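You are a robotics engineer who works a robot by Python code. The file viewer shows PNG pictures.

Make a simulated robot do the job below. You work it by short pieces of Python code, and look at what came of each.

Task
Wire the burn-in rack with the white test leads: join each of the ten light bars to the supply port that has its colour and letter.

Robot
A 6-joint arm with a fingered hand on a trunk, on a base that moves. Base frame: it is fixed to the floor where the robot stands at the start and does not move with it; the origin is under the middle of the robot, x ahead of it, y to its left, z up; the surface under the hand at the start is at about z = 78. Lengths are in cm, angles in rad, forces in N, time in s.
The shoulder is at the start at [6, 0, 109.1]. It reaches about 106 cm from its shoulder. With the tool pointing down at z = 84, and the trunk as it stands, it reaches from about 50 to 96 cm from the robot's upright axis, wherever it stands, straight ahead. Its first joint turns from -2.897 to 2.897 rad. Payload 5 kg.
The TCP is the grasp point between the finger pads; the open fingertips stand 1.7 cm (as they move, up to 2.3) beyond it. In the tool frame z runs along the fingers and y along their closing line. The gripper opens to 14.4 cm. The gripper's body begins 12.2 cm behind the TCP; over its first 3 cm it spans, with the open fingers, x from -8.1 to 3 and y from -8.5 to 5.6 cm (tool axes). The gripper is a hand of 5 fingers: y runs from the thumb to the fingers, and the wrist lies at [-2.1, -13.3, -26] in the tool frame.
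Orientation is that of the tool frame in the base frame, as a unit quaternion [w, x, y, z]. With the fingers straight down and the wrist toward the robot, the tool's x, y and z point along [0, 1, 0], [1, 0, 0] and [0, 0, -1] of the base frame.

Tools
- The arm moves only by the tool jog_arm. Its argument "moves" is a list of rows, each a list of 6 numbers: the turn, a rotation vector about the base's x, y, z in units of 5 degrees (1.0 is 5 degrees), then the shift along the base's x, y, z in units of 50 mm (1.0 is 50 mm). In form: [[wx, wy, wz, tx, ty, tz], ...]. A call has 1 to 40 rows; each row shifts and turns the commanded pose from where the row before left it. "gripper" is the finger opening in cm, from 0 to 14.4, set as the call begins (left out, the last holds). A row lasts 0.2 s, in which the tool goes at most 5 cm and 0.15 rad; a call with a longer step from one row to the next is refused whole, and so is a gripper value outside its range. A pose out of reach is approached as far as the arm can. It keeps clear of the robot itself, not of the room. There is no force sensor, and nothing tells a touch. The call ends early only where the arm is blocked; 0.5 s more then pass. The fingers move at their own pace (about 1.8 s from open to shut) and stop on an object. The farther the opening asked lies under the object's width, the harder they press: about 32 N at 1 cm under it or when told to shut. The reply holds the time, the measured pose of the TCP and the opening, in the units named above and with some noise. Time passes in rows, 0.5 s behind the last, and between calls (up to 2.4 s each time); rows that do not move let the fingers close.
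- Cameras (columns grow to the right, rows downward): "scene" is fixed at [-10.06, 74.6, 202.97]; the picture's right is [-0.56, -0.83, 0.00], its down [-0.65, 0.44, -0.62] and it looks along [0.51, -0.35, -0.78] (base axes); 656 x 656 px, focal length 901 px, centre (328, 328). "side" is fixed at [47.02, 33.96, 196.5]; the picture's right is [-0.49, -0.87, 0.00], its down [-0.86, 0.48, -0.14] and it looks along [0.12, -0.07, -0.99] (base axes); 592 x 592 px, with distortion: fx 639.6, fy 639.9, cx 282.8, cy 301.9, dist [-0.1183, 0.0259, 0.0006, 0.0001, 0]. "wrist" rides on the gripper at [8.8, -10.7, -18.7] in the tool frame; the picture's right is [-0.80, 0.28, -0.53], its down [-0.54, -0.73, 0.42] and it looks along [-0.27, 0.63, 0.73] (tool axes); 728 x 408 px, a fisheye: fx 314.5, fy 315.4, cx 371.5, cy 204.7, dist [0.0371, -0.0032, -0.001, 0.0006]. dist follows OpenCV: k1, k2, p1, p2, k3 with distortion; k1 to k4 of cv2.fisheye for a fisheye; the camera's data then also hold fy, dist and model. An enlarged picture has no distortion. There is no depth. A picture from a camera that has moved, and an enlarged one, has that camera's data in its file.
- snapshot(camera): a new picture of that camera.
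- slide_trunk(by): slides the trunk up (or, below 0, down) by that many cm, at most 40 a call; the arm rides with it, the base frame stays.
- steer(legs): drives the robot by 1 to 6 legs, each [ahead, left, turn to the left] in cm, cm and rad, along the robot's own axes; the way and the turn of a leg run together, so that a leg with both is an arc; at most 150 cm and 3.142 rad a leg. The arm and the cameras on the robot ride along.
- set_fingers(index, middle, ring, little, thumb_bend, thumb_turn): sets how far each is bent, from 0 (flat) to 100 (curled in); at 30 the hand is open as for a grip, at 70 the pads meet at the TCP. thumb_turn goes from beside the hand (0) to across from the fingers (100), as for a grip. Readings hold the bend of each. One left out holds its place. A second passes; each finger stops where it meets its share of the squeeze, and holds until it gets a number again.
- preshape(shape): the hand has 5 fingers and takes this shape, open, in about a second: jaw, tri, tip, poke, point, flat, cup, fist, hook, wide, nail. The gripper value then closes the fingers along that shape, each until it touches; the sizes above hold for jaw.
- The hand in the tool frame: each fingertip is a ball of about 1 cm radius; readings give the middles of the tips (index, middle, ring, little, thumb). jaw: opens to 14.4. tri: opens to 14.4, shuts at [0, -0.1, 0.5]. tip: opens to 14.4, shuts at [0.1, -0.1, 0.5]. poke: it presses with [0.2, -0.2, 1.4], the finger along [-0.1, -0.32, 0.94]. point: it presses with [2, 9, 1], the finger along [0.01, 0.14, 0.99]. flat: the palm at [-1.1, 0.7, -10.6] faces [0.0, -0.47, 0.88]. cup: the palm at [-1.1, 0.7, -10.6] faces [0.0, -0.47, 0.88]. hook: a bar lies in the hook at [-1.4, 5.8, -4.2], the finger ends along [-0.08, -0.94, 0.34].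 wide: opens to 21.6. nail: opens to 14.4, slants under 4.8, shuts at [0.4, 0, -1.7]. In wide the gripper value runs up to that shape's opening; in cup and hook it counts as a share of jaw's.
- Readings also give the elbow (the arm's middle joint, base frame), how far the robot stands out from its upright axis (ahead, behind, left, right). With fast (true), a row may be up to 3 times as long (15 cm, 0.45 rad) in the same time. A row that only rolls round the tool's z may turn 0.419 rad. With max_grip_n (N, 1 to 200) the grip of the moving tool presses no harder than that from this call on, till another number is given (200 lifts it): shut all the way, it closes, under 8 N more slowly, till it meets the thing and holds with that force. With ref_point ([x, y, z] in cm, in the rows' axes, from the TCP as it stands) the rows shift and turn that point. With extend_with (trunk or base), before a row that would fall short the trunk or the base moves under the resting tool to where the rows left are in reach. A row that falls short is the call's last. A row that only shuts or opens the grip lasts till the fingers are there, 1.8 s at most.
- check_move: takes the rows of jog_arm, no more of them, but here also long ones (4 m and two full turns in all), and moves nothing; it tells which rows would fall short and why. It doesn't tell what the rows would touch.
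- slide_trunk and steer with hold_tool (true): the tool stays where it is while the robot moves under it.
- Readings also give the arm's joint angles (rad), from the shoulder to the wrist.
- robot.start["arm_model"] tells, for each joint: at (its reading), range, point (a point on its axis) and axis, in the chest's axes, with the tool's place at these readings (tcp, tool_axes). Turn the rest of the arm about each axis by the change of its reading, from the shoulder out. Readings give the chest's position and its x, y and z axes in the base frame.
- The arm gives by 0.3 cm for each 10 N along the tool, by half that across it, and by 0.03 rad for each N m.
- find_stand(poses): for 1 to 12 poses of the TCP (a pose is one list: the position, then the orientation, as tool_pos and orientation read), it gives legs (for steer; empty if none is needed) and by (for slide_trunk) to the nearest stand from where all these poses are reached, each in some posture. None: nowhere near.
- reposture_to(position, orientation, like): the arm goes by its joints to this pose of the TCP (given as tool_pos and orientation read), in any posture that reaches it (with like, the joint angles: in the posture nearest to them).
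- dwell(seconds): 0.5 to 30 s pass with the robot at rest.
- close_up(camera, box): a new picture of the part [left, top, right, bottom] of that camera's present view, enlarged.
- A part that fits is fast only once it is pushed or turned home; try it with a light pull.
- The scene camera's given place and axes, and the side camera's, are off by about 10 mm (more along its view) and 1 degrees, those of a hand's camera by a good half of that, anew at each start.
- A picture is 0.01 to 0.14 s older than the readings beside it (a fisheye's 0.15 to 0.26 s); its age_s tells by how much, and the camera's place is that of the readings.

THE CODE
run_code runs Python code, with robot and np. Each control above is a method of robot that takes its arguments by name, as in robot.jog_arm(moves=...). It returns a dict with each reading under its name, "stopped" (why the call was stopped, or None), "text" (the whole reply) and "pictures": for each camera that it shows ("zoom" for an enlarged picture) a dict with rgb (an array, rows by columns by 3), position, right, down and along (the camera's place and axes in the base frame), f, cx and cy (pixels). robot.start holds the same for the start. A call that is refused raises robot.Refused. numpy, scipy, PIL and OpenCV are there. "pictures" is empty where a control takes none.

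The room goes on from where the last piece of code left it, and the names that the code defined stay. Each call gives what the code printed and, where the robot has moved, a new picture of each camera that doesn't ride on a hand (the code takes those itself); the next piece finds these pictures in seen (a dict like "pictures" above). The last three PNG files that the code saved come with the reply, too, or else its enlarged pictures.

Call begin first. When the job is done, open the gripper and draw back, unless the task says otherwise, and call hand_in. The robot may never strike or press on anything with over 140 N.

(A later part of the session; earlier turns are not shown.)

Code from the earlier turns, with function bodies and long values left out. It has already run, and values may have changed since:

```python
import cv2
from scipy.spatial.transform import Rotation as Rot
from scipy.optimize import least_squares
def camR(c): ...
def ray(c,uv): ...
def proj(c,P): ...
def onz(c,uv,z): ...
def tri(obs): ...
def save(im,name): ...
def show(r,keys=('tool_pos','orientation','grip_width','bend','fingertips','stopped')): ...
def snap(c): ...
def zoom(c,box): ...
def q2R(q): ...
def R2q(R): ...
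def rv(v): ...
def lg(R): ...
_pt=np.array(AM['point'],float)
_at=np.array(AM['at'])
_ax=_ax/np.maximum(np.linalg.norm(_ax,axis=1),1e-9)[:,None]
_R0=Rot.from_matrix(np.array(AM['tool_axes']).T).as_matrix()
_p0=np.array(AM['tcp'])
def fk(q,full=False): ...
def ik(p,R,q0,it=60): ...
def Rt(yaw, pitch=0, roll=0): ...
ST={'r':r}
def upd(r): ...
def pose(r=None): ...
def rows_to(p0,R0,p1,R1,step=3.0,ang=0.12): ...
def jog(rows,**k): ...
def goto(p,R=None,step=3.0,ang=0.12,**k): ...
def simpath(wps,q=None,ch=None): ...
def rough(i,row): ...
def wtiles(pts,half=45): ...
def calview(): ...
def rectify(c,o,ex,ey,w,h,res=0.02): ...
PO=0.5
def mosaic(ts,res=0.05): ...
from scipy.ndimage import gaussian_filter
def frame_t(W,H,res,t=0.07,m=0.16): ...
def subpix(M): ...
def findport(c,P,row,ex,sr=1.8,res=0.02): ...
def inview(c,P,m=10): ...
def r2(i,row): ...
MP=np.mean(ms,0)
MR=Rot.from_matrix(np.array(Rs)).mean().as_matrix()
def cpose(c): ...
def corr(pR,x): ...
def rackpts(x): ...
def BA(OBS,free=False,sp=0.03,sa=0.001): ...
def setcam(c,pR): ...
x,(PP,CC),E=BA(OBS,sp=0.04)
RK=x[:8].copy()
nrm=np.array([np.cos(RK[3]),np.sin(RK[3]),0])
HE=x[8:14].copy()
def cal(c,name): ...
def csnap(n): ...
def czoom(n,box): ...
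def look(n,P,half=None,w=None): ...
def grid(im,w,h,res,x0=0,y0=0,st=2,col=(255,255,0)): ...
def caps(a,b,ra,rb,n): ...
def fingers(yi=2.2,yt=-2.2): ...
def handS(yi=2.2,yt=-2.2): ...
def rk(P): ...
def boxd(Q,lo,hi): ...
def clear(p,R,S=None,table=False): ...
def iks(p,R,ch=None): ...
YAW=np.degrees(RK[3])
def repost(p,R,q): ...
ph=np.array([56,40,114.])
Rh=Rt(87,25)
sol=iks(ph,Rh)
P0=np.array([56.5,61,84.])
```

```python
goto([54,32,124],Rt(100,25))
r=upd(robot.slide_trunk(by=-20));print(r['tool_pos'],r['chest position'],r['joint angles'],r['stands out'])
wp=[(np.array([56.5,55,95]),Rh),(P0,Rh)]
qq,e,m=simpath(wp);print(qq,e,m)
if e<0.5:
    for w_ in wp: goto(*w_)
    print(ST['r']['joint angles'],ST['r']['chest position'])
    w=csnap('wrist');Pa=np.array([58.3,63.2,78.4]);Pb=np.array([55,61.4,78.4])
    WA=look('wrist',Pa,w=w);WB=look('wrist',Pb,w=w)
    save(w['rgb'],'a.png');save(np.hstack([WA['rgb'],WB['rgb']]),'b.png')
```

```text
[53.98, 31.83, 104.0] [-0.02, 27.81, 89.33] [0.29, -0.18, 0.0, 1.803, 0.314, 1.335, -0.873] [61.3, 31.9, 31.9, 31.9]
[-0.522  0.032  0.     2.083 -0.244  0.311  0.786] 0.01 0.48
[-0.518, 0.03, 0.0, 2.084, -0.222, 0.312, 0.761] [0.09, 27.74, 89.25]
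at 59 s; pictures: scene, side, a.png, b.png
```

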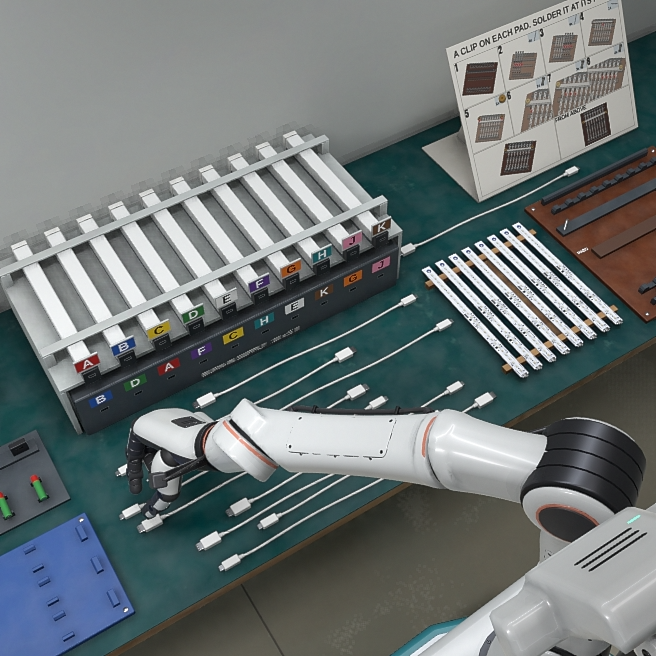

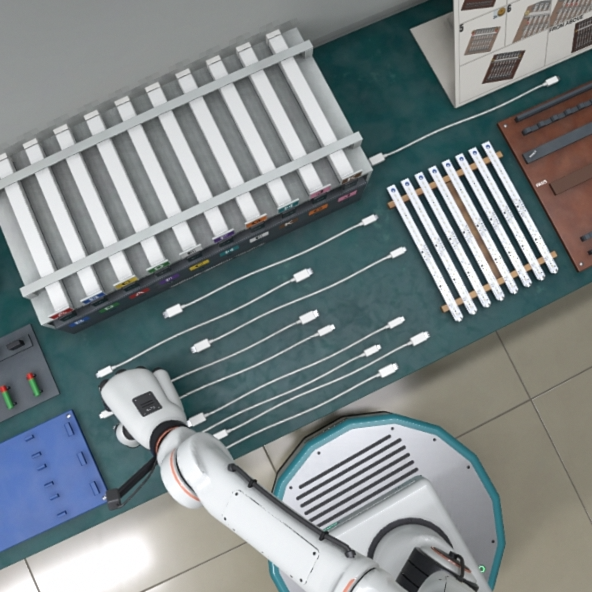

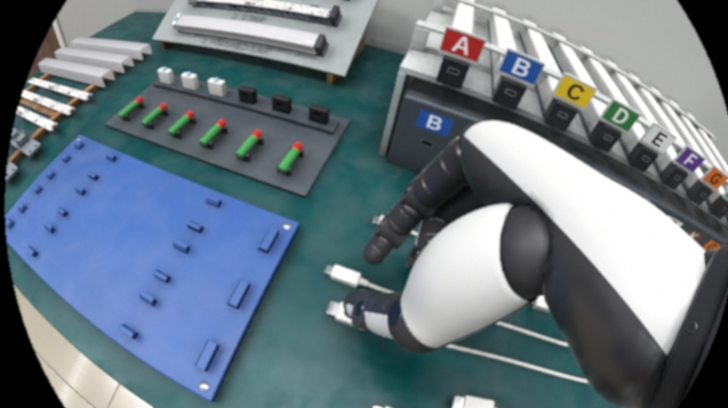

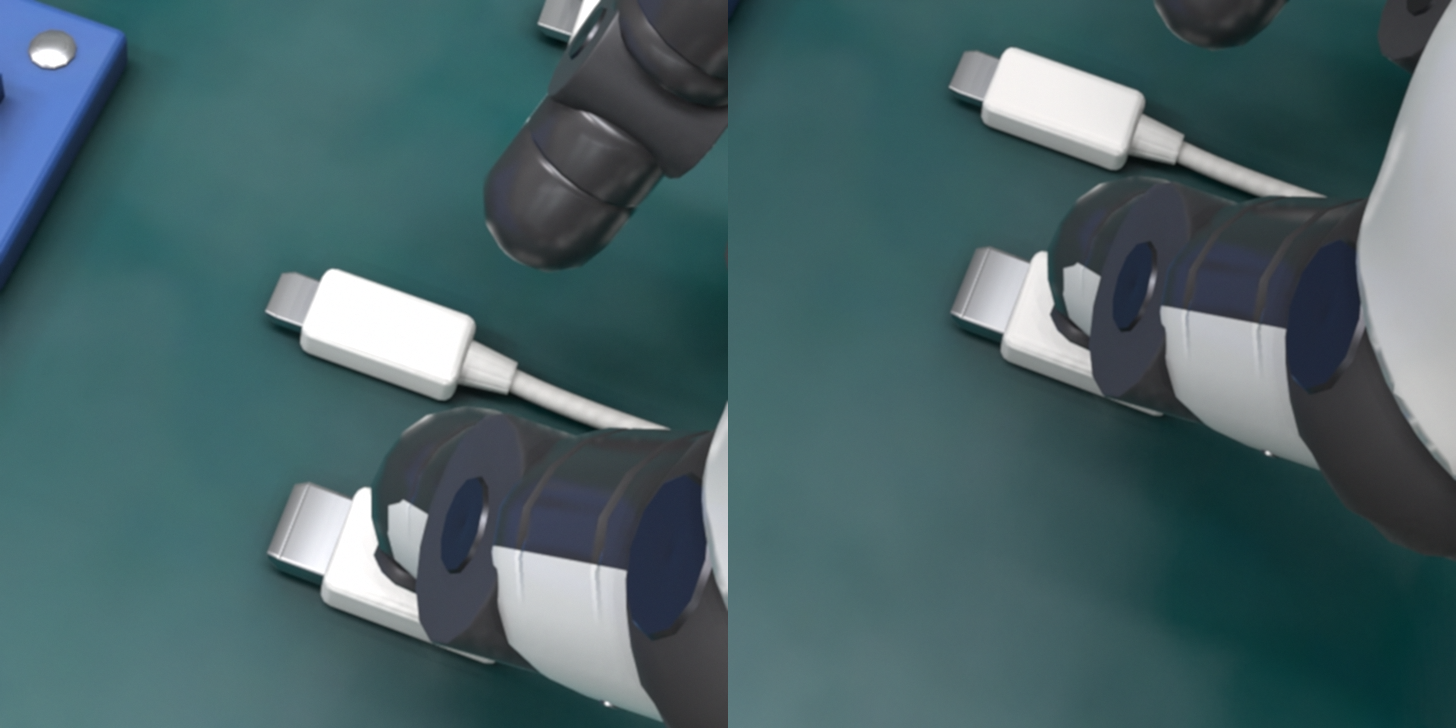

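```python
goto([56,56,83],Rt(87,25));w=csnap('wrist');WC=look('wrist',(Pa+Pb)/2,w=w)
goto([66,52,84],Rt(75,15));w=csnap('wrist');WD=look('wrist',(Pa+Pb)/2,w=w)
goto([56,30,92],Rt(87,25))
SA=look('scene',(Pa+Pb)/2);DA=look('side',(Pa+Pb)/2)
from scipy.ndimage import map_coordinates
from scipy.spatial import ConvexHull
# L,W,T,r, metal l,w,t, chamfer length
DIM={'A':np.array([2.8,1.65,0.85,0.15,1.0,1.2,0.45,0.2]),'C':np.array([2.55,1.3,0.68,0.15,0.7,0.84,0.26,0.15])}
def pj(c,P):
    q=(P-c['position'])@camR(c).T;return np.stack([c['f']*q[...,0]/q[...,2]+c['cx'],c['f']*q[...,1]/q[...,2]+c['cy']],-1)-PO
def inhull(u,pts,m=0):
    h=ConvexHull(pts);return ((u@h.equations[:,:2].T+h.equations[:,2]).max(1)<m)
SG=np.array([[a,b,c] for a in(-1,1) for b in(-1,1) for c in(-1,1)],float)
def parts(D):
    L,W,T,r,l,w,t,ch=D
    return dict(b=(np.array([-L/2,0,0]),np.array([L/2-r,W/2-r,T/2-r]),r),m=(np.array([(l-ch)/2,0,0]),np.array([(l-ch)/2,w/2,t/2]),0.),
                t=(np.array([l-0.01,0,0]),np.array([0.01,w/2-CH,t/2-CH]),0.))
CH=0.06
def samples(c,p,R,D):
    # list of (part, axis, s1, s2, t)
    cp=R.T@(c['position']-p);out=[];PT=parts(D)
    for k,(c0,h,r) in PT.items():
        for ax in range(3):
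            a1,a2=(ax+1)%3,(ax+2)%3
            if k=='t' and ax!=1: continue
            if k=='m' and ax!=0: continue
            for s1 in(-1,1):
                for s2 in(-1,1):
                    f1=s1*(cp[a1]-c0[a1])>h[a1];f2=s2*(cp[a2]-c0[a2])>h[a2]
                    if k=='t' and s2<0: continue
                    if f1!=f2:
                        n=max(3,int(2*h[ax]/0.09))
                        for t in np.linspace(-0.88,0.88,n): out.append((k,ax,s1,s2,t))
    return out
def spoints(c,p,R,D,sm):
    cp=R.T@(c['position']-p);PT=parts(D);n=len(sm)
    K=[s[0] for s in sm];A=np.array([s[1] for s in sm]);I=np.arange(n)
    U=np.zeros((n,3));U[I,A]=[s[4] for s in sm];U[I,(A+1)%3]=[s[2] for s in sm];U[I,(A+2)%3]=[s[3] for s in sm]
    c0=np.array([PT[k][0] for k in K]);h=np.array([PT[k][1] for k in K]);r=np.array([PT[k][2] for k in K])
    P=c0+U*h;E=np.eye(3)[A];N=np.cross(E,P-cp);N/=np.linalg.norm(N,axis=1)[:,None]
    Uo=U*(1-E);N*=np.sign((N*Uo).sum(1))[:,None]
    return p+(P+N*r[:,None])@R.T,N@R.T
def occl(c,P,SW,m=0.08):
    if SW is None: return np.zeros(len(P),bool)
    d=P-c['position'];L=np.linalg.norm(d,axis=1);d/=L[:,None];v=SW[:,:3]-c['position']
    t=d@v.T;dist=np.sqrt(np.maximum((v**2).sum(1)[None]-t**2,0))
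    return ((dist<SW[None,:,3]+m)&(t<L[:,None]+0.1)&(t>3)).any(1)
def prep(c):
    if 'g' not in c: c['g']=[gaussian_filter(c['rgb'][...,k].astype(np.float32),1.0) for k in range(3)]
    return c['g']
def measure(c,p,R,D,sr,SW=None):
    sm=samples(c,p,R,D);P,N=spoints(c,p,R,D,sm);u=pj(c,P);n=pj(c,P+0.01*N)-u;sc=np.linalg.norm(n,axis=1)/0.01;n/=np.linalg.norm(n,axis=1)[:,None]
    K=np.array([s[0] for s in sm]);L,W,T,r,l,w,t,ch=D
    hb=pj(c,p+(np.array([-L/2,0,0])+SG*[L/2,W/2,T/2])@R.T);hm=pj(c,p+(np.array([l/2,0,0])+SG*[l/2,w/2,t/2])@R.T)
    hr=pj(c,p+(np.array([-L-0.45,0,0])+SG*[0.45,0.33,0.3])@R.T);s_=sc.mean()
    ok=~occl(c,P,SW)
    cp=R.T@(c['position']-p)
    ok&=~((K=='b')&inhull(u,hr,0.03*s_))
    if cp[0]>-0.5: ok&=~((K=='b')&inhull(u,hm,0.03*s_))
    ok&=~((K!='b')&inhull(u,hb,0.05*s_))
    H,Wd=c['rgb'].shape[:2];ok&=(u[:,0]>3)&(u[:,0]<Wd-3)&(u[:,1]>3)&(u[:,1]<H-3)
    ts=np.arange(-sr*s_-2,sr*s_+2.01,0.5);X=u[:,None]+n[:,None]*ts[None,:,None]
    I=np.stack([map_coordinates(g,[X[...,1],X[...,0]],order=1,mode='nearest') for g in prep(c)],-1)
    G=(I[:,4:]-I[:,:-4])/2;tt=ts[2:-2]
    Sg=np.where((K=='b')[:,None],-G[...,0],np.linalg.norm(G,axis=2)/1.5)
    Sg=Sg*np.exp(-0.5*(tt/(sr*s_+2))**2)[None]
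    j=np.clip(Sg.argmax(1),1,len(tt)-2);ii=np.arange(len(j));a,b,cc=Sg[ii,j-1],Sg[ii,j],Sg[ii,j+1]
    off=tt[j]+0.5*np.clip(0.5*(a-cc)/(a-2*b+cc-1e-6),-1,1)
    ok&=(b>np.where(K=='b',5,4))&(b>=a)&(b>=cc)
    wt=np.where(K=='b',1.0,np.where(K=='m',0.6,0.3))
    return [s for s,o_ in zip(sm,ok) if o_],(u+n*off[:,None])[ok],n[ok],s_,wt[ok]
def fitplug(cams,p,R,D,SW=None,srs=(0.25,0.12,0.06,0.04),prior=None,fitdim=False,camfree=None):
    D=D.copy();cams0=list(cams);nc=len(cams);cf=np.zeros(nc) if camfree is None else np.array(camfree,float);dc=np.zeros((nc,3))
    for sr in srs:
        sh=lambda k,d:{**cams0[k],'position':cams0[k]['position']+d}
        for c in cams0: prep(c)
        M=[measure(sh(k,dc[k]),p,R,D,sr,SW) for k in range(nc)]
        def un(x): return p+x[:3],R@rv(x[3:6]),(D+x[6+3*nc:] if fitdim else D)
        def res(x,raw=False):
            pp,RR,DD=un(x);out=[]
            for k,(sm,ut,n,s_,wt) in enumerate(M):
                if not sm: out.append(np.zeros(0));continue
                c=sh(k,x[6+3*k:9+3*k]*cf[k]);P,_=spoints(c,pp,RR,DD,sm);e=((pj(c,P)-ut)*n).sum(1)/s_
                out.append(e if raw else e*wt/0.012)
            if raw: return out
            e=np.concatenate(out);f=max(1.,sr/0.05);e=np.sign(e)*f*np.sqrt(np.log1p((e/f)**2))
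            return np.r_[e,x[:3]/1.0,x[3:6]/0.5,x[6:6+3*nc],(x[6+3*nc:]/0.1 if fitdim else []),(prior(pp,RR) if prior else [])]
        s=least_squares(res,np.r_[np.zeros(6),(dc/np.maximum(cf,1e-9)[:,None]).ravel(),np.zeros(8 if fitdim else 0)],max_nfev=15,x_scale='jac')
        E=res(s.x,True);p,R,D=un(s.x);dc=s.x[6:6+3*nc].reshape(nc,3)*cf[:,None]
    cov=np.linalg.inv(s.jac.T@s.jac)
    return dict(p=p,R=R,D=D,n=[int((abs(e)<0.025).sum()) for e in E],nt=[len(e) for e in E],sd=np.sqrt(np.diag(cov))[:6],dc=dc,cams=[sh(k,dc[k]) for k in range(nc)],M=M,cov=cov)
def drawfit(F,k,size=400,span=3.2,extra=None):
    c=F['cams'][k];p,R,D=F['p'],F['R'],F['D'];u0=pj(c,p-R[:,0]*0.8);s_=c['f']/((p-c['position'])@c['along']);z=size/(2*span*s_)
    A=np.array([[z,0,size/2-z*u0[0]],[0,z,size/2-z*u0[1]]]);im=cv2.warpAffine(c['rgb'],A,(size,size),flags=cv2.INTER_CUBIC)
    sm=samples(c,p,R,D);P,_=spoints(c,p,R,D,sm);used=set(F['M'][k][0])
    for s,u in zip(sm,pj(c,P)):
        v=A@np.r_[u,1];cv2.circle(im,(int(v[0]*16),int(v[1]*16)),16,(255,0,0) if s in used else(0,0,255),-1,cv2.LINE_AA,4)
    if extra is not None:
        for u in pj(c,np.array(extra)):
            v=A@np.r_[u,1];cv2.circle(im,(int(v[0]*16),int(v[1]*16)),20,(255,255,0),-1,cv2.LINE_AA,4)
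    return im
def Rz(a): return rv([0,0,np.radians(a)])
def ypr(R): y,p_,r_=Rot.from_matrix(R).as_euler('ZYX',degrees=True); return np.round([y,-p_,r_],1)
rows=[]
for kind,P,cams in(('C',Pa,[SA,DA,WA,WC,WD]),('A',Pb,[SA,DA,WC,WD])):
    R=Rz(87);p=np.array([P[0],P[1],78.3])+R[:,0]*DIM[kind][0]/2
    F=fitplug(cams,p,R,DIM[kind],srs=(0.4,0.25,0.12),camfree=[0.02,0.02]+[0.07]*(len(cams)-2))
    F=fitplug(cams,F['p'],F['R'],DIM[kind],srs=(0.15,0.1,0.06,0.04),fitdim=True,camfree=[0.02,0.02]+[0.07]*(len(cams)-2))
    print(kind,F['p'],ypr(F['R']),F['D'],F['n'],F['nt'],F['dc'])
    rows.append(np.hstack([drawfit(F,k,380,2.6) for k in (0,1,-2,-1)]))
save(np.vstack(rows),'a.png')
```

```text
C [58.425 64.342 78.369] [86.7 -0.1 -4.3] [2.587 1.241 0.887 0.166 0.659 0.798 0.14  0.029] [67, 76, 78, 79, 79] [71, 79, 82, 83, 79] [[ 0.008 -0.018  0.007]
 [-0.01  -0.002 -0.   ]
 [-0.059  0.008 -0.138]
 [ 0.026  0.117  0.041]
 [ 0.062  0.115  0.018]]
A [54.948 62.788 78.383] [86.6 -0.3  0.6] [2.751 1.554 0.98  0.129 0.841 1.123 0.569 0.088] [78, 91, 97, 81] [81, 98, 108, 84] [[-0.003 -0.008 -0.001]
 [-0.009 -0.011 -0.002]
 [ 0.046  0.121 -0.036]
 [ 0.099  0.116  0.083]]
at 64 s; pictures: scene, side, a.png
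```

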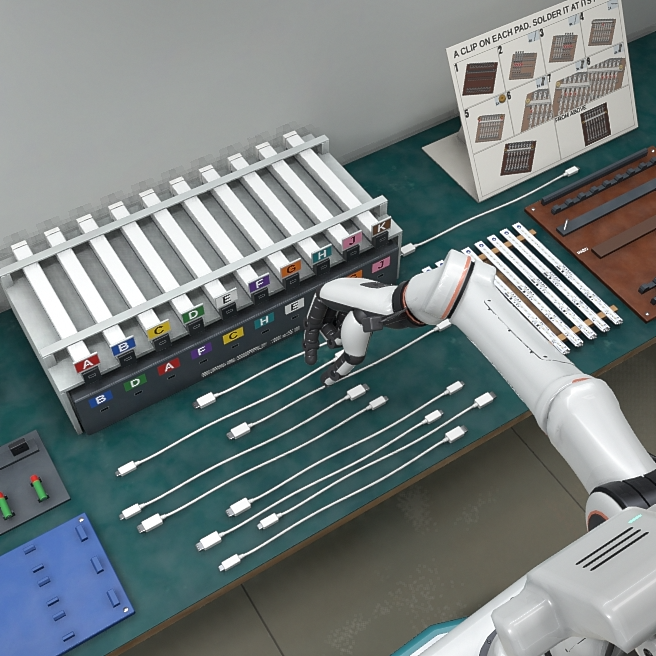

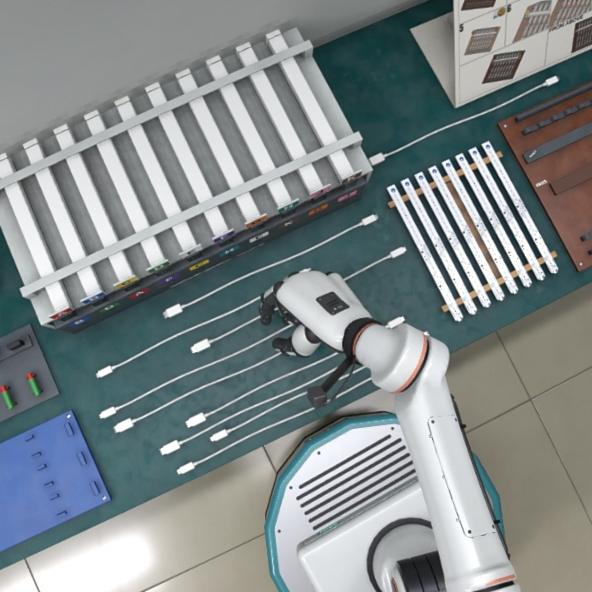

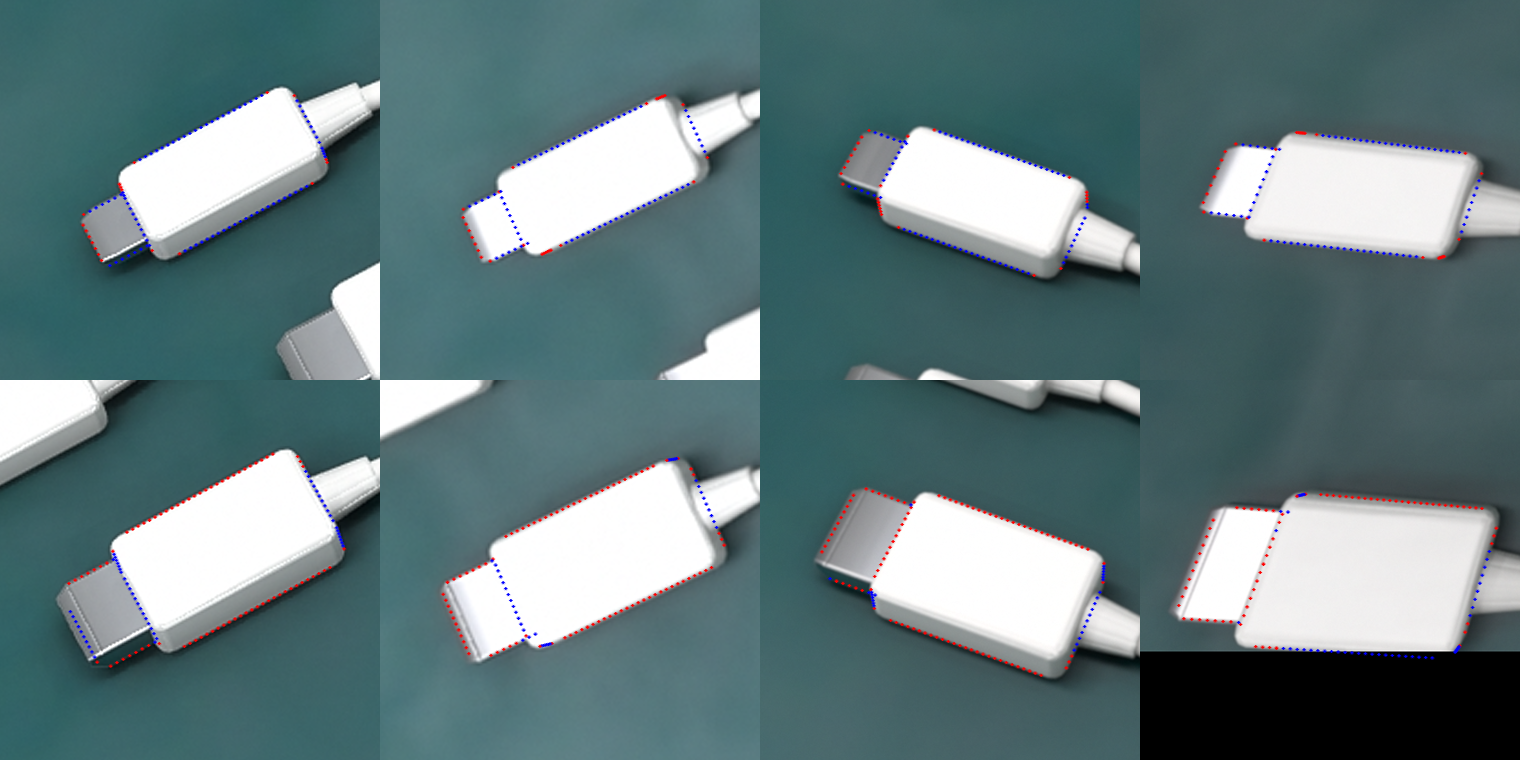

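```python
def parts(D):
    L,W,T,r,l,w,t,ch=D
    return dict(b=(np.array([-L/2,0,0]),np.array([L/2-r,W/2-r,T/2-r]),r),m=(np.array([(l-ch)/2,0,0]),np.array([(l-ch)/2,w/2,t/2]),0.),
                t=(np.array([l-0.005,0,0]),np.array([0.005,w/2-ch*.6,t/2-ch*.5]),0.))
def samples(c,p,R,D):
    cp=R.T@(c['position']-p);out=[];PT=parts(D);c0,h,r=PT['b']
    for ax in range(3):
        a1,a2=(ax+1)%3,(ax+2)%3
        for s1 in(-1,1):
            for s2 in(-1,1):
                if (s1*(cp[a1]-c0[a1])>h[a1])!=(s2*(cp[a2]-c0[a2])>h[a2]):
                    for t in np.linspace(-0.9,0.9,(25,14,4)[ax]): out.append(('b',ax,s1,s2,t))
    for s1 in(-1,1):
        for t in np.linspace(-0.8,0.8,7): out.append(('m',0,s1,1,t))
    for t in np.linspace(-0.8,0.8,7): out.append(('t',1,1,1,t))
    return out
def spoints(c,p,R,D,sm):
    cp=R.T@(c['position']-p);PT=parts(D);n=len(sm)
    K=np.array([s[0] for s in sm]);A=np.array([s[1] for s in sm]);I=np.arange(n)
    U=np.zeros((n,3));U[I,A]=[s[4] for s in sm];U[I,(A+1)%3]=[s[2] for s in sm];U[I,(A+2)%3]=[s[3] for s in sm]
    ki=(K=='m')+2*(K=='t');c0=np.array([PT[k][0] for k in 'bmt'])[ki];h=np.array([PT[k][1] for k in 'bmt'])[ki];r=np.array([PT[k][2] for k in 'bmt'])[ki]
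    P=c0+U*h;E=np.eye(3)[A];N=np.cross(E,P-cp);N/=np.linalg.norm(N,axis=1)[:,None]
    Uo=U*(1-E);Uo[ki>0,2]=0;N*=np.sign((N*Uo).sum(1))[:,None]
    return p+(P+N*r[:,None])@R.T,N@R.T
flat=lambda p,R:[R[2,0]/0.002,R[2,1]/0.002]
DIM={'A':np.array([2.78,1.58,0.95,0.14,0.95,1.18,0.45,0.2]),'C':np.array([2.58,1.25,0.85,0.14,0.68,0.82,0.26,0.12])}
rows=[]
for kind,P,cams in(('C',Pa,[SA,DA,WA,WC,WD]),('A',Pb,[SA,DA,WC,WD])):
    R=Rz(87);p=np.array([P[0],P[1],78.35])+R[:,0]*DIM[kind][0]/2;cf=[0.02,0.02]+[0.1]*(len(cams)-2)
    F=fitplug(cams,p,R,DIM[kind],srs=(0.3,0.15),camfree=cf,prior=flat)
    F=fitplug(cams,F['p'],F['R'],DIM[kind],srs=(0.1,0.06,0.04),fitdim=True,camfree=cf,prior=flat)
    print(kind,F['p'],ypr(F['R']),F['D'],F['n'],F['nt'])
    rows.append(np.hstack([drawfit(F,k,500,2.2) for k in (0,1,-2)]))
save(np.vstack(rows),'a.png')
```

```text
C [58.411 64.344 78.398] [86.8 -0.  -0. ] [2.575 1.215 0.912 0.166 0.659 0.824 0.184 0.176] [75, 77, 89, 88, 79] [75, 79, 89, 88, 79]
A [54.958 62.808 78.368] [86.6  0.  -0. ] [2.765 1.56  0.998 0.146 0.911 1.176 0.343 0.429] [77, 73, 85, 66] [77, 82, 92, 72]
at 64 s; pictures: a.png
```

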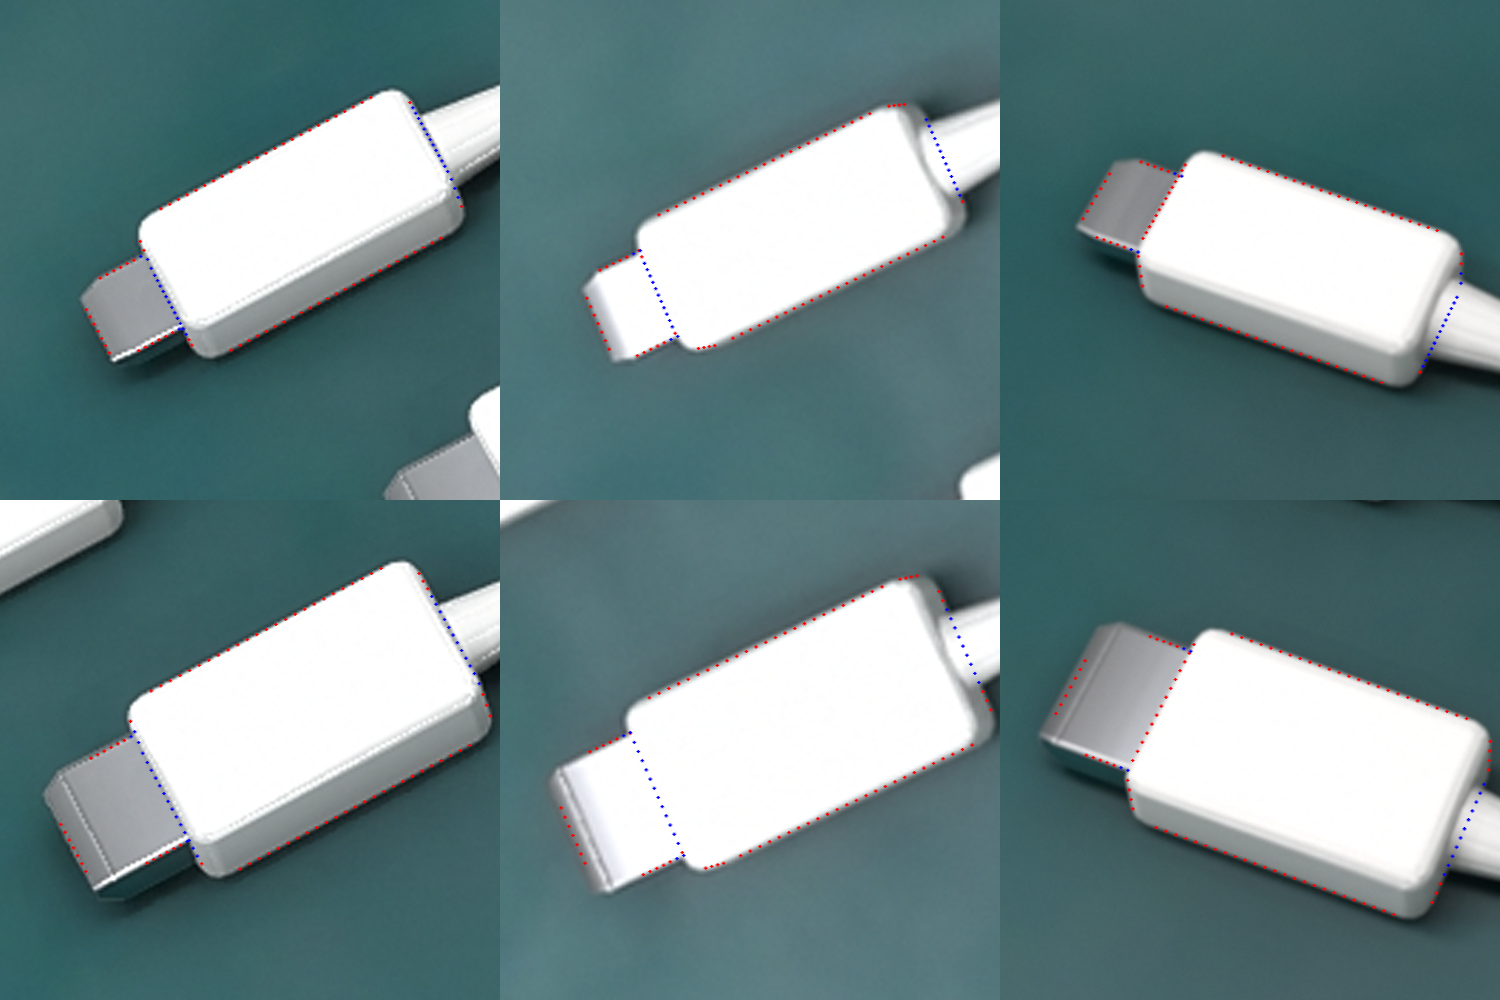

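```python
DIM={'A':np.array([2.78,1.58,0.99,0.15,0.91,1.18,0.40,0.22]),'C':np.array([2.59,1.24,0.89,0.155,0.66,0.82,0.22,0.16])}
def prep(c):
    if 'g2' not in c:
        f=c['rgb'].astype(np.float32)
        c['g2']=[gaussian_filter(f[...,k],1.0) for k in range(3)]+[gaussian_filter(np.minimum(f.min(2),190),1.0)]
    return c['g2']
def measure(c,p,R,D,sr,SW=None):
    sm=samples(c,p,R,D);P,N=spoints(c,p,R,D,sm);u=pj(c,P);n=pj(c,P+0.01*N)-u;sc=np.linalg.norm(n,axis=1)/0.01;n/=np.linalg.norm(n,axis=1)[:,None]
    K=np.array([s[0] for s in sm]);L,W,T,r,l,w,t,ch=D
    hb=pj(c,p+(np.array([-L/2,0,0])+SG*[L/2,W/2,T/2])@R.T);hm=pj(c,p+(np.array([l/2,0,0])+SG*[l/2,w/2,t/2])@R.T)
    hr=pj(c,p+(np.array([-L-0.45,0,0])+SG*[0.45,0.33,0.3])@R.T);s_=sc.mean()
    ok=~occl(c,P,SW)
    cp=R.T@(c['position']-p)
    ok&=~((K=='b')&inhull(u,hr,0.03*s_))
    if cp[0]>-0.5: ok&=~((K=='b')&inhull(u,hm,0.03*s_))
    ok&=~((K!='b')&inhull(u,hb,0.05*s_))
    H,Wd=c['rgb'].shape[:2];ok&=(u[:,0]>3)&(u[:,0]<Wd-3)&(u[:,1]>3)&(u[:,1]<H-3)
    ts=np.arange(-sr*s_-2,sr*s_+2.01,0.5);X=u[:,None]+n[:,None]*ts[None,:,None]
    I=np.stack([map_coordinates(g,[X[...,1],X[...,0]],order=1,mode='nearest') for g in prep(c)],-1)
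    G=(I[:,4:]-I[:,:-4])/2;tt=ts[2:-2]
    front=(K=='b')&inhull(u,hm,0.03*s_)
    Sg=np.where((K=='b')[:,None],np.where(front[:,None],-G[...,0],-G[...,3]),np.linalg.norm(G[...,:3],axis=2)/1.5)
    Sg=Sg*np.exp(-0.5*(tt/(sr*s_+2))**2)[None]
    j=np.clip(Sg.argmax(1),1,len(tt)-2);ii=np.arange(len(j));a,b,cc=Sg[ii,j-1],Sg[ii,j],Sg[ii,j+1]
    off=tt[j]+0.5*np.clip(0.5*(a-cc)/(a-2*b+cc-1e-6),-1,1)
    ok&=(b>np.where(K=='b',5,4))&(b>=a)&(b>=cc)
    wt=np.where(K=='b',1.0,np.where(K=='m',0.6,0.3))
    return [s for s,o_ in zip(sm,ok) if o_],(u+n*off[:,None])[ok],n[ok],s_,wt[ok]
for kind,P,cams in(('C',Pa,[SA,DA,WA,WC,WD]),('A',Pb,[SA,DA,WC,WD])):
    R=Rz(87);p=np.array([P[0],P[1],78.35])+R[:,0]*DIM[kind][0]/2;cf=[0.02,0.02]+[0.1]*(len(cams)-2)
    F=fitplug(cams,p,R,DIM[kind],srs=(0.3,0.15),camfree=cf,prior=flat)
    F=fitplug(cams,F['p'],F['R'],DIM[kind],srs=(0.1,0.06,0.04),fitdim=True,camfree=cf,prior=flat)
    print(kind,F['p'],ypr(F['R']),F['D'],F['n'],F['nt']);DIM[kind][:4]=F['D'][:4]
TZ=77.9
GT=np.array([0.05,-0.05,0.5])
def tcp_for(G,R): return np.array(G,float)-R@GT
for yaw in(-93,-80,-70,-60):
    print(yaw,[(pt,clear(tcp_for([63.5,19.9,78.95],Rt(yaw,pt)),Rt(yaw,pt))) for pt in(0,10,20,30)])
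for yaw in(87,70,55):
    print(yaw,[(pt,clear(tcp_for([69.06,43.7,78.95],Rt(yaw,pt)),Rt(yaw,pt))) for pt in(10,20,30,35)])
print([(pt,clear(tcp_for(PP[5,0]-1.6*nrm+[0,0,.55],Rt(YAW,pt)),Rt(YAW,pt))) for pt in(10,15,20,25,30)])
print([(pt,clear(tcp_for([40,30,78.95],Rt(0,pt)),Rt(0,pt),S=handS()[40:],table=True)) for pt in(10,15,20,25,30,35)])
```

```text
C [58.42  64.351 78.371] [86.8 -0.  -0. ] [2.586 1.237 0.914 0.186 0.661 0.825 0.173 0.201] [74, 78, 89, 86, 78] [74, 79, 89, 86, 78]
A [54.961 62.811 78.362] [86.5  0.   0. ] [2.777 1.59  0.997 0.179 0.912 1.178 0.319 0.496] [77, 73, 85, 60] [77, 81, 92, 67]
-93 [(0, (-1.85, 78)), (10, (-2.53, 78)), (20, (-3.79, 78)), (30, (-3.8, 78))]
-80 [(0, (-1.76, 78)), (10, (-1.91, 78)), (20, (-1.7, 79)), (30, (-3.53, 79))]
-70 [(0, (-1.38, 78)), (10, (-0.74, 78)), (20, (-1.0, 79)), (30, (-1.61, 80))]
-60 [(0, (-0.67, 78)), (10, (0.38, 79)), (20, (0.75, 79)), (30, (0.75, 80))]
87 [(10, (-1.73, 73)), (20, (-1.74, 73)), (30, (-1.75, 73)), (35, (-1.76, 73))]
70 [(10, (-1.39, 15)), (20, (-1.2, 12)), (30, (-1.06, 10)), (35, (-0.95, 10))]
55 [(10, (-0.89, 10)), (20, (-0.44, 10)), (30, (-0.02, 10)), (35, (0.19, 10))]
[(10, (0.46, 31)), (15, (0.58, 18)), (20, (0.58, 18)), (25, (0.59, 18)), (30, (0.59, 18))]
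[(10, (4.84, 3)), (15, (4.62, 3)), (20, (4.14, 5)), (25, (3.63, 5)), (30, (2.97, 15)), (35, (2.18, 15))]
at 64 s; pictures: none, as the robot has not moved
```

```python
def pathclear(wps):
    p0,R0=pose();m=(99,0)
    for p1,R1 in wps:
        w=lg(R1@R0.T)
        for s in np.linspace(0,1,15): m=min(m,clear(p0+(np.array(p1)-p0)*s,rv(w*s)@R0))
        p0,R0=np.array(p1,float),R1
    return m
def go(wps,minc=0.3,**k):
    wps=[(np.array(p,float),R) for p,R in wps]
    q,e,m=simpath(wps);c=pathclear(wps)
    if e>0.6 or c[0]<minc: raise RuntimeError(f'path bad: q={q} e={e} m={m} clear={c}')
    p0,R0=pose();rows=[]
    for p1,R1 in wps: rows+=rows_to(p0,R0,p1,R1,k.get('step',3.0),k.get('ang',0.12));p0,R0=p1,R1
    r=jog(rows,**{a:b for a,b in k.items() if a in('gripper','max_grip_n')})
    pp,RR=pose();e=np.linalg.norm(pp-p1);a=np.linalg.norm(lg(RR@R1.T))
    if e>0.5 or a>0.04 or r['stopped']: raise RuntimeError(f'fell short {pp-p1} {a} {r["text"]}')
    return r
def ontable(kind,xy,yaw,cams=None,srs=(0.5,0.3,0.15,0.06,0.04)):
    D=DIM[kind];R=Rz(yaw);c0=np.array([xy[0],xy[1],TZ+D[2]/2]);p=c0+R[:,0]*D[0]/2
    cams=cams or [look('scene',c0),look('side',c0)]
    pr=lambda p,R:[R[2,0]/0.03,R[2,1]/0.03,(p[2]-TZ-D[2]/2)/0.1]
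    F=fitplug(cams,p,R,D,srs=srs,prior=pr,camfree=[0.02]*len(cams));F['kind']=kind
    print(kind,'front',F['p'],ypr(F['R']),F['n'],F['nt']);return F
goto([56,48,96],Rt(60,20))
F=ontable('A',(56.2,22.0),-93)
save(np.hstack([drawfit(F,k,300,3) for k in(0,1)]),'a.png')
PIT=22
G=F['p']-F['R'][:,0]*1.6;G[2]=78.95;yaw=ypr(F['R'])[0];Rp=Rt(yaw,PIT)
wp=[([54,35,96],Rt(-20,PIT)),(tcp_for(G+[-2,0,14],Rp),Rp),(tcp_for(G+[0,0,3],Rp),Rp)]
wp=[(np.array(a,float),b) for a,b in wp]
print(simpath(wp),pathclear(wp),simpath(wp+[(tcp_for(G,Rp),Rp)]))
```

```text
A front [55.935 20.562 78.358] [-92.7  -0.4   3.7] [5, 57] [10, 60]
(array([-0.119,  0.617,  0.   ,  1.299, -1.201,  2.509, -3.002]), np.float64(37.99), np.float64(0.0)) (2.83, 79) (array([-0.113,  0.644,  0.   ,  1.329, -1.116,  2.395, -3.002]), np.float64(37.99), np.float64(0.0))
at 66 s; pictures: scene, side, a.png
```

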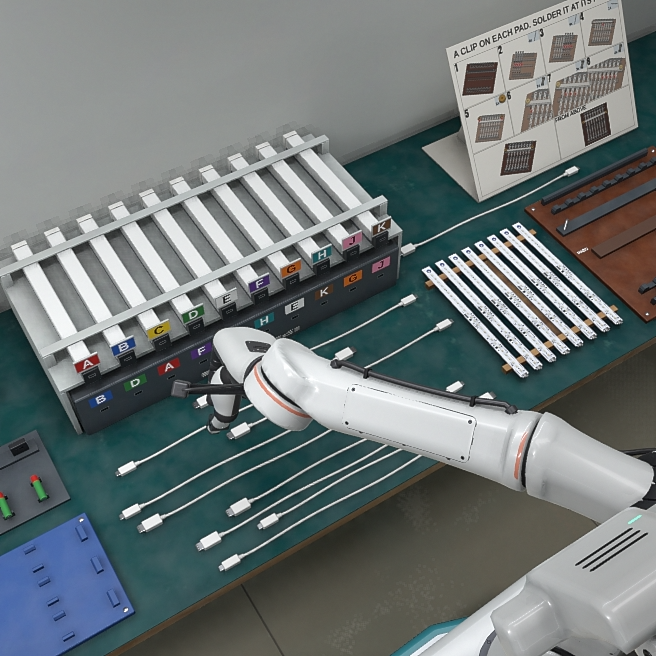

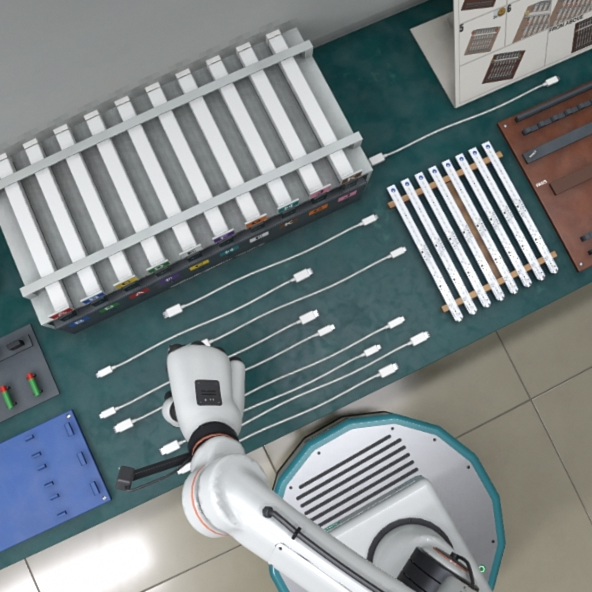

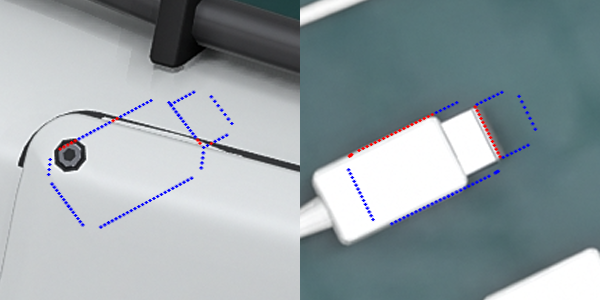

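```python
def plugT(kind,res,ang):
    L,W,T,r,l,w,t,ch=DIM[kind];n=int(6.2/res)|1
    X,Y=np.meshgrid((np.arange(n)-(n-1)/2)*res,(np.arange(n)-(n-1)/2)*res)
    # image right=-y, down=-x
    wx,wy=-Y,-X;a=np.radians(ang);u=wx*np.cos(a)+wy*np.sin(a);v=-wx*np.sin(a)+wy*np.cos(a)
    I=np.zeros((n,n),np.float32);I[(abs(u)<L/2)&(abs(v)<W/2)]=1
    I[(u>=L/2)&(u<L/2+l)&(abs(v)<w/2)]=0.65;I[(u<=-L/2)&(u>-L/2-0.9)&(abs(v)<0.33)]=0.9;I[(u<=-L/2)&(abs(v)<0.19)]=0.9
    M=((abs(v)<W/2+0.55)&(u>-L/2-1.4)&(u<L/2+l+0.6)).astype(np.float32)
    return gaussian_filter(I,0.06/res),M
def topview(c,xy,w,h,res,z=None):
    return rectify(c,np.array([xy[0],xy[1],TZ+0.7 if z is None else z]),np.array([0,-1.,0]),np.array([-1.,0,0]),w,h,res)
def coarse(c,kind,xy,yaws,sr=2.0,res=0.07):
    g=topview(c,xy,6.3+2*sr,6.3+2*sr,res).min(2).astype(np.float32);best=(-1,)
    g=np.clip(g,0,220)
    for a in yaws:
        T,M=plugT(kind,res,a);Cc=cv2.matchTemplate(g,T,cv2.TM_CCOEFF_NORMED,mask=M);Cc[~np.isfinite(Cc)]=0;Cc[Cc>1.01]=0
        j,i=np.unravel_index(Cc.argmax(),Cc.shape)
        if Cc[j,i]>best[0]: best=(float(Cc[j,i]),np.array([xy[0]-(j-(Cc.shape[0]-1)/2)*res,xy[1]-(i-(Cc.shape[1]-1)/2)*res]),a)
    return best
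def locate(kind,xy,yaw,use=('side','scene'),dy=30,sr=2.0):
    c0=np.array([xy[0],xy[1],TZ+.5]);cs=[look(n,c0) for n in use]
    B=[coarse(c,kind,xy,np.arange(yaw-dy,yaw+dy+1,5),sr) for c in cs];print([(round(b[0],2),b[1],b[2]) for b in B])
    b=max(B,key=lambda b:b[0]);cs=[c for c,b_ in zip(cs,B) if b_[0]>0.75 and np.linalg.norm(b_[1]-b[1])<0.6]
    return ontable(kind,b[1],b[2],cams=cs,srs=(0.3,0.15,0.06,0.04))
F=locate('A',(56.2,22.0),-93)
print(ST['r']['joint angles'])
q=None
for yw in(40,20,0,-20,-40,-60,-80,-93):
    q,e,m=simpath([(np.array([54,35,96.]),Rt(yw,PIT))],q);print(yw,q,e)
```

```text
[(0.96, array([56.06, 22.7 ]), np.int64(-93)), (0.38, array([58.23, 23.68]), np.int64(-63))]
A front [55.973 21.355 78.354] [-93.6   4.8   2.2] [87] [98]
[-0.482, -0.213, 0.0, 1.998, -0.771, 0.93, 1.141]
40 [-0.319 -0.36   0.     2.135 -0.897  1.023  1.334] 0.0
20 [-0.455 -0.242  0.     2.036 -1.146  1.38   1.659] 0.01
0 [-0.518 -0.081  0.     1.882 -1.274  1.729  1.83 ] 0.0
-20 [-0.522  0.091  0.     1.693 -1.365  2.064  1.913] 0.0
-40 [-0.485  0.259  0.     1.485 -1.48   2.415  1.921] 0.0
-60 [-0.423  0.414  0.     1.272 -1.765  2.862  1.74 ] 1.91
-80 [-0.988  2.059  0.     0.035 -2.383  2.28  -3.002] 73.28
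-93 [-1.05   2.059  0.     0.035 -2.485  2.397 -3.002] 76.94
at 66 s; pictures: 151_zoom.png, 152_zoom.png
```

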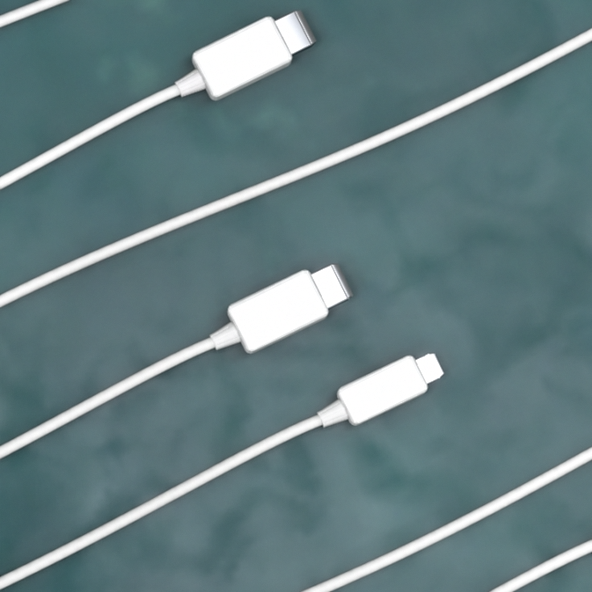

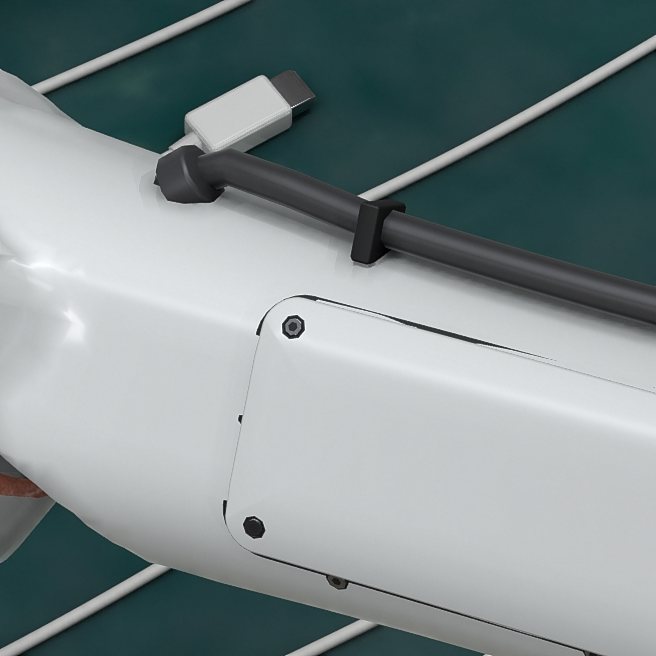

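```python
def rod(a,t):
    t=np.asarray(t,float);K=np.array([[0,-a[2],a[1]],[a[2],0,-a[0]],[-a[1],a[0],0]])
    return np.eye(3)+np.sin(t)[...,None,None]*K+(1-np.cos(t))[...,None,None]*(K@K)
def sang(a,u,v):
    u=u-(u@a)[...,None]*a;v=v-(v@a)[...,None]*a;return np.arctan2(np.cross(u,v)@a,(u*v).sum(-1))
wrap=lambda a:(a+np.pi)%(2*np.pi)-np.pi
W0=_pt[5];WT=_R0.T@(W0-_p0);SH=_pt[1];EL=_pt[3];L1=np.linalg.norm(EL-SH);L2=np.linalg.norm(W0-EL)
def aik(p,R,ch):
    ch=np.atleast_2d(ch);w=p+R@WT-ch-SH;n=len(w);d=np.linalg.norm(w,axis=1)
    d1=sang(_ax[0],np.tile(W0-SH,(n,1)),w)
    ca=(d**2-L1**2-L2**2)/(2*L1*L2);ok=abs(ca)<1
    b0=sang(_ax[3],EL-SH,W0-EL);d4=np.arccos(np.clip(ca,-1,1))*np.sign(b0)-b0
    R1=rod(_ax[0],d1);R4=rod(_ax[3],d4);v=(EL-SH)+R4@(W0-EL)
    d2=sang(_ax[1],v,np.einsum('nji,nj->ni',R1,w))
    Ra=R1@rod(_ax[1],d2)@R4;Rw=Ra.transpose(0,2,1)@(R@_R0.T)
    a5,a6,a7=_ax[4],_ax[5],_ax[6];t=Rw@a7;c=(t@a5-0.25)/0.75;ok&=c>-1
    z6=_at[5]+sang(a6,a7,a5);q6=z6+np.arccos(np.clip(c,-1,1));R6=rod(a6,q6-_at[5])
    d5=sang(a5,R6@a7,t);Rr=(rod(a5,d5)@R6).transpose(0,2,1)@Rw
    e=np.cross(a7,[0,1,0]);d7=sang(a7,np.tile(e,(n,1)),Rr@e)
    Q=np.c_[wrap(_at[0]+d1),wrap(_at[1]+d2),np.zeros(n),_at[3]+d4,wrap(_at[4]+d5),q6,wrap(_at[6]+d7)]
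    m=np.min([Q[:,5]-0.12,2.83-Q[:,5],2.95-abs(Q[:,6]),2.75-abs(Q[:,4]),(2.54-Q[:,3])*2,(Q[:,3]-0.3),Q[:,1]+0.95],0)
    return Q,np.where(ok,m,-1)
p,R=pose();print(aik(p,R,np.array(ST['r']['chest position'])),ST['r']['joint angles'])
def dense(wps,start=None):
    out=[];p0,R0=start or wps[0]
    for p1,R1 in wps:
        p1=np.array(p1,float);w=lg(R1@R0.T);n=int(max(1,np.linalg.norm(w)/0.12,np.linalg.norm(p1-p0)/3))
        out+=[(p0+(p1-p0)*s,rv(w*s)@R0) for s in np.linspace(0,1,n+1)[1:]];p0,R0=p1,R1
    return out
STANDS=np.array([[x_,y_,z_] for x_ in(-12,-8,-4,0,3) for y_ in np.arange(-20,76,4.) for z_ in np.arange(78,118,3.)])
def chest(): return np.array(ST['r']['chest position'],float)
def margins(wps,S,start=None):
    m=np.full(len(np.atleast_2d(S)),9.)
    for p,R in dense([(np.array(a,float),b) for a,b in wps],start): m=np.minimum(m,aik(p,R,S)[1])
    return m
def beststand(wps,good=0.25,start=None):
    c=chest();S=np.vstack([c,STANDS,[[c[0],c[1],z_] for z_ in np.arange(78,118,3.)]]);m=margins(wps,S,start)
    cost=-np.minimum(m,good)*100+np.linalg.norm((S-c)*[0.15,0.1,0.03],axis=1)+2*(np.linalg.norm(S[:,:2]-c[:2],axis=1)>0.1)+1*(abs(S[:,2]-c[2])>0.1)
    i=cost.argmin();return S[i],round(m[i],2),round(m[0],2),round(m.max(),2)
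def restand(S):
    c=chest();p,R=pose();d=np.array(S)-c
    best=None
    for order in('bt','tb'):
        mid=c+(d*[1,1,0] if order=='bt' else d*[0,0,1]);path=np.vstack([np.linspace(c,mid,12),np.linspace(mid,S,12)]);m=aik(p,R,path)[1].min()
        if best is None or m>best[0]: best=(m,order)
    if best[0]<0.0: raise RuntimeError(f'restand infeasible {best}')
    for k in best[1]:
        d=np.array(S)-chest()
        if k=='t' and abs(d[2])>0.7: r=upd(robot.slide_trunk(by=float(np.clip(d[2],-40,40)),hold_tool=True))
        elif k=='b' and np.linalg.norm(d[:2])>1:
            h=ST['r']['robot x, y, heading'][2];v=rv([0,0,-h])@d
            r=upd(robot.steer(legs=[[float(v[0]),float(v[1]),float(-h) if abs(h)>0.01 else 0.]],hold_tool=True))
        else: continue
        if r['stopped']: print('STOPPED',r['stopped'])
    print('stand',chest(),'tool moved',pose()[0]-p)
G=F['p']-F['R'][:,0]*1.6;G[2]=78.95;yaw=-93.6;Rp=Rt(yaw,PIT);Ri=Rt(YAW,PIT)
neutral=(np.array([56,28,92.]),Rt(0,PIT))
wp=[neutral,(tcp_for(G+[-1,0,9],Rp),Rp),(tcp_for(G,Rp),Rp),(tcp_for(G+[0,0,6],Rp),Rp),(tcp_for(PP[9,0]-8*nrm+[0,0,2],Ri),Ri),(tcp_for(PP[9,0]-1.6*nrm,Ri),Ri)]
print(beststand(wp))
```

```text
(array([[-0.487, -0.204,  0.   ,  1.993, -0.778,  0.933,  1.149]]), array([0.746])) [-0.482, -0.213, 0.0, 1.998, -0.771, 0.93, 1.141]
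(array([-0.07, 27.65, 96.  ]), np.float64(0.26), np.float64(-0.01), np.float64(0.49))
at 66 s; pictures: none, as the robot has not moved
```

```python
def tipsS(r=None):
    ft=np.array((r or ST['r'])['fingertips']);return handS(ft[0,1],ft[4,1])
def handW(c=None):
    p,R=pose() if c is None else wpose(c);S=tipsS();return np.c_[p+S[:,:3]@R.T,S[:,3]]
# tool pose that belongs to a calibrated wrist picture
MPc,MRc=corr((MP,MR),HE)
def wpose(c):
    p,R=cpose(c);Rt_=R@MRc.T;return p-Rt_@MPc,Rt_
go([neutral]);restand([0,27.65,96])
go(wp[1:2]+[(tcp_for(G+[0,0,2.5],Rp),Rp)])
upd(robot.dwell(seconds=0.5))
w=csnap('wrist');c=look('wrist',G,w=w)
pr=lambda p,R:[R[2,0]/0.01,R[2,1]/0.01,(p[2]-TZ-0.49)/0.05]
F2=fitplug([c],F['p'],Rz(yaw),DIM['A'],SW=handW(c),prior=pr);print(F2['p'],ypr(F2['R']),F2['n'],F2['nt']);show(ST['r']);print(wpose(c)[0])
save(drawfit(F2,0,600,4),'a.png')
```

```text
stand [ 0.08 27.79 95.74] tool moved [-0.04 -0.02 -0.04]
[55.937 21.354 78.44 ] [-93.2  -0.1   0.1] [51] [52]
{'tool_pos': [56.1, 23.2, 81.8], 'orientation': [-0.143, -0.672, 0.715, -0.128], 'grip_width': 2.16, 'bend': [63.0, 93.0, 95.0, 96.0, 64.0, 100.0], 'fingertips': [[-0.03, 2.21, 0.65], [-1.11, -0.53, -6.76], [-3.45, -1.05, -7.92], [-5.21, -1.15, -8.75], [-0.05, -2.27, 0.54]], 'stopped': None}
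[56.058 23.141 81.965]
at 75 s; pictures: scene, side, a.png
```

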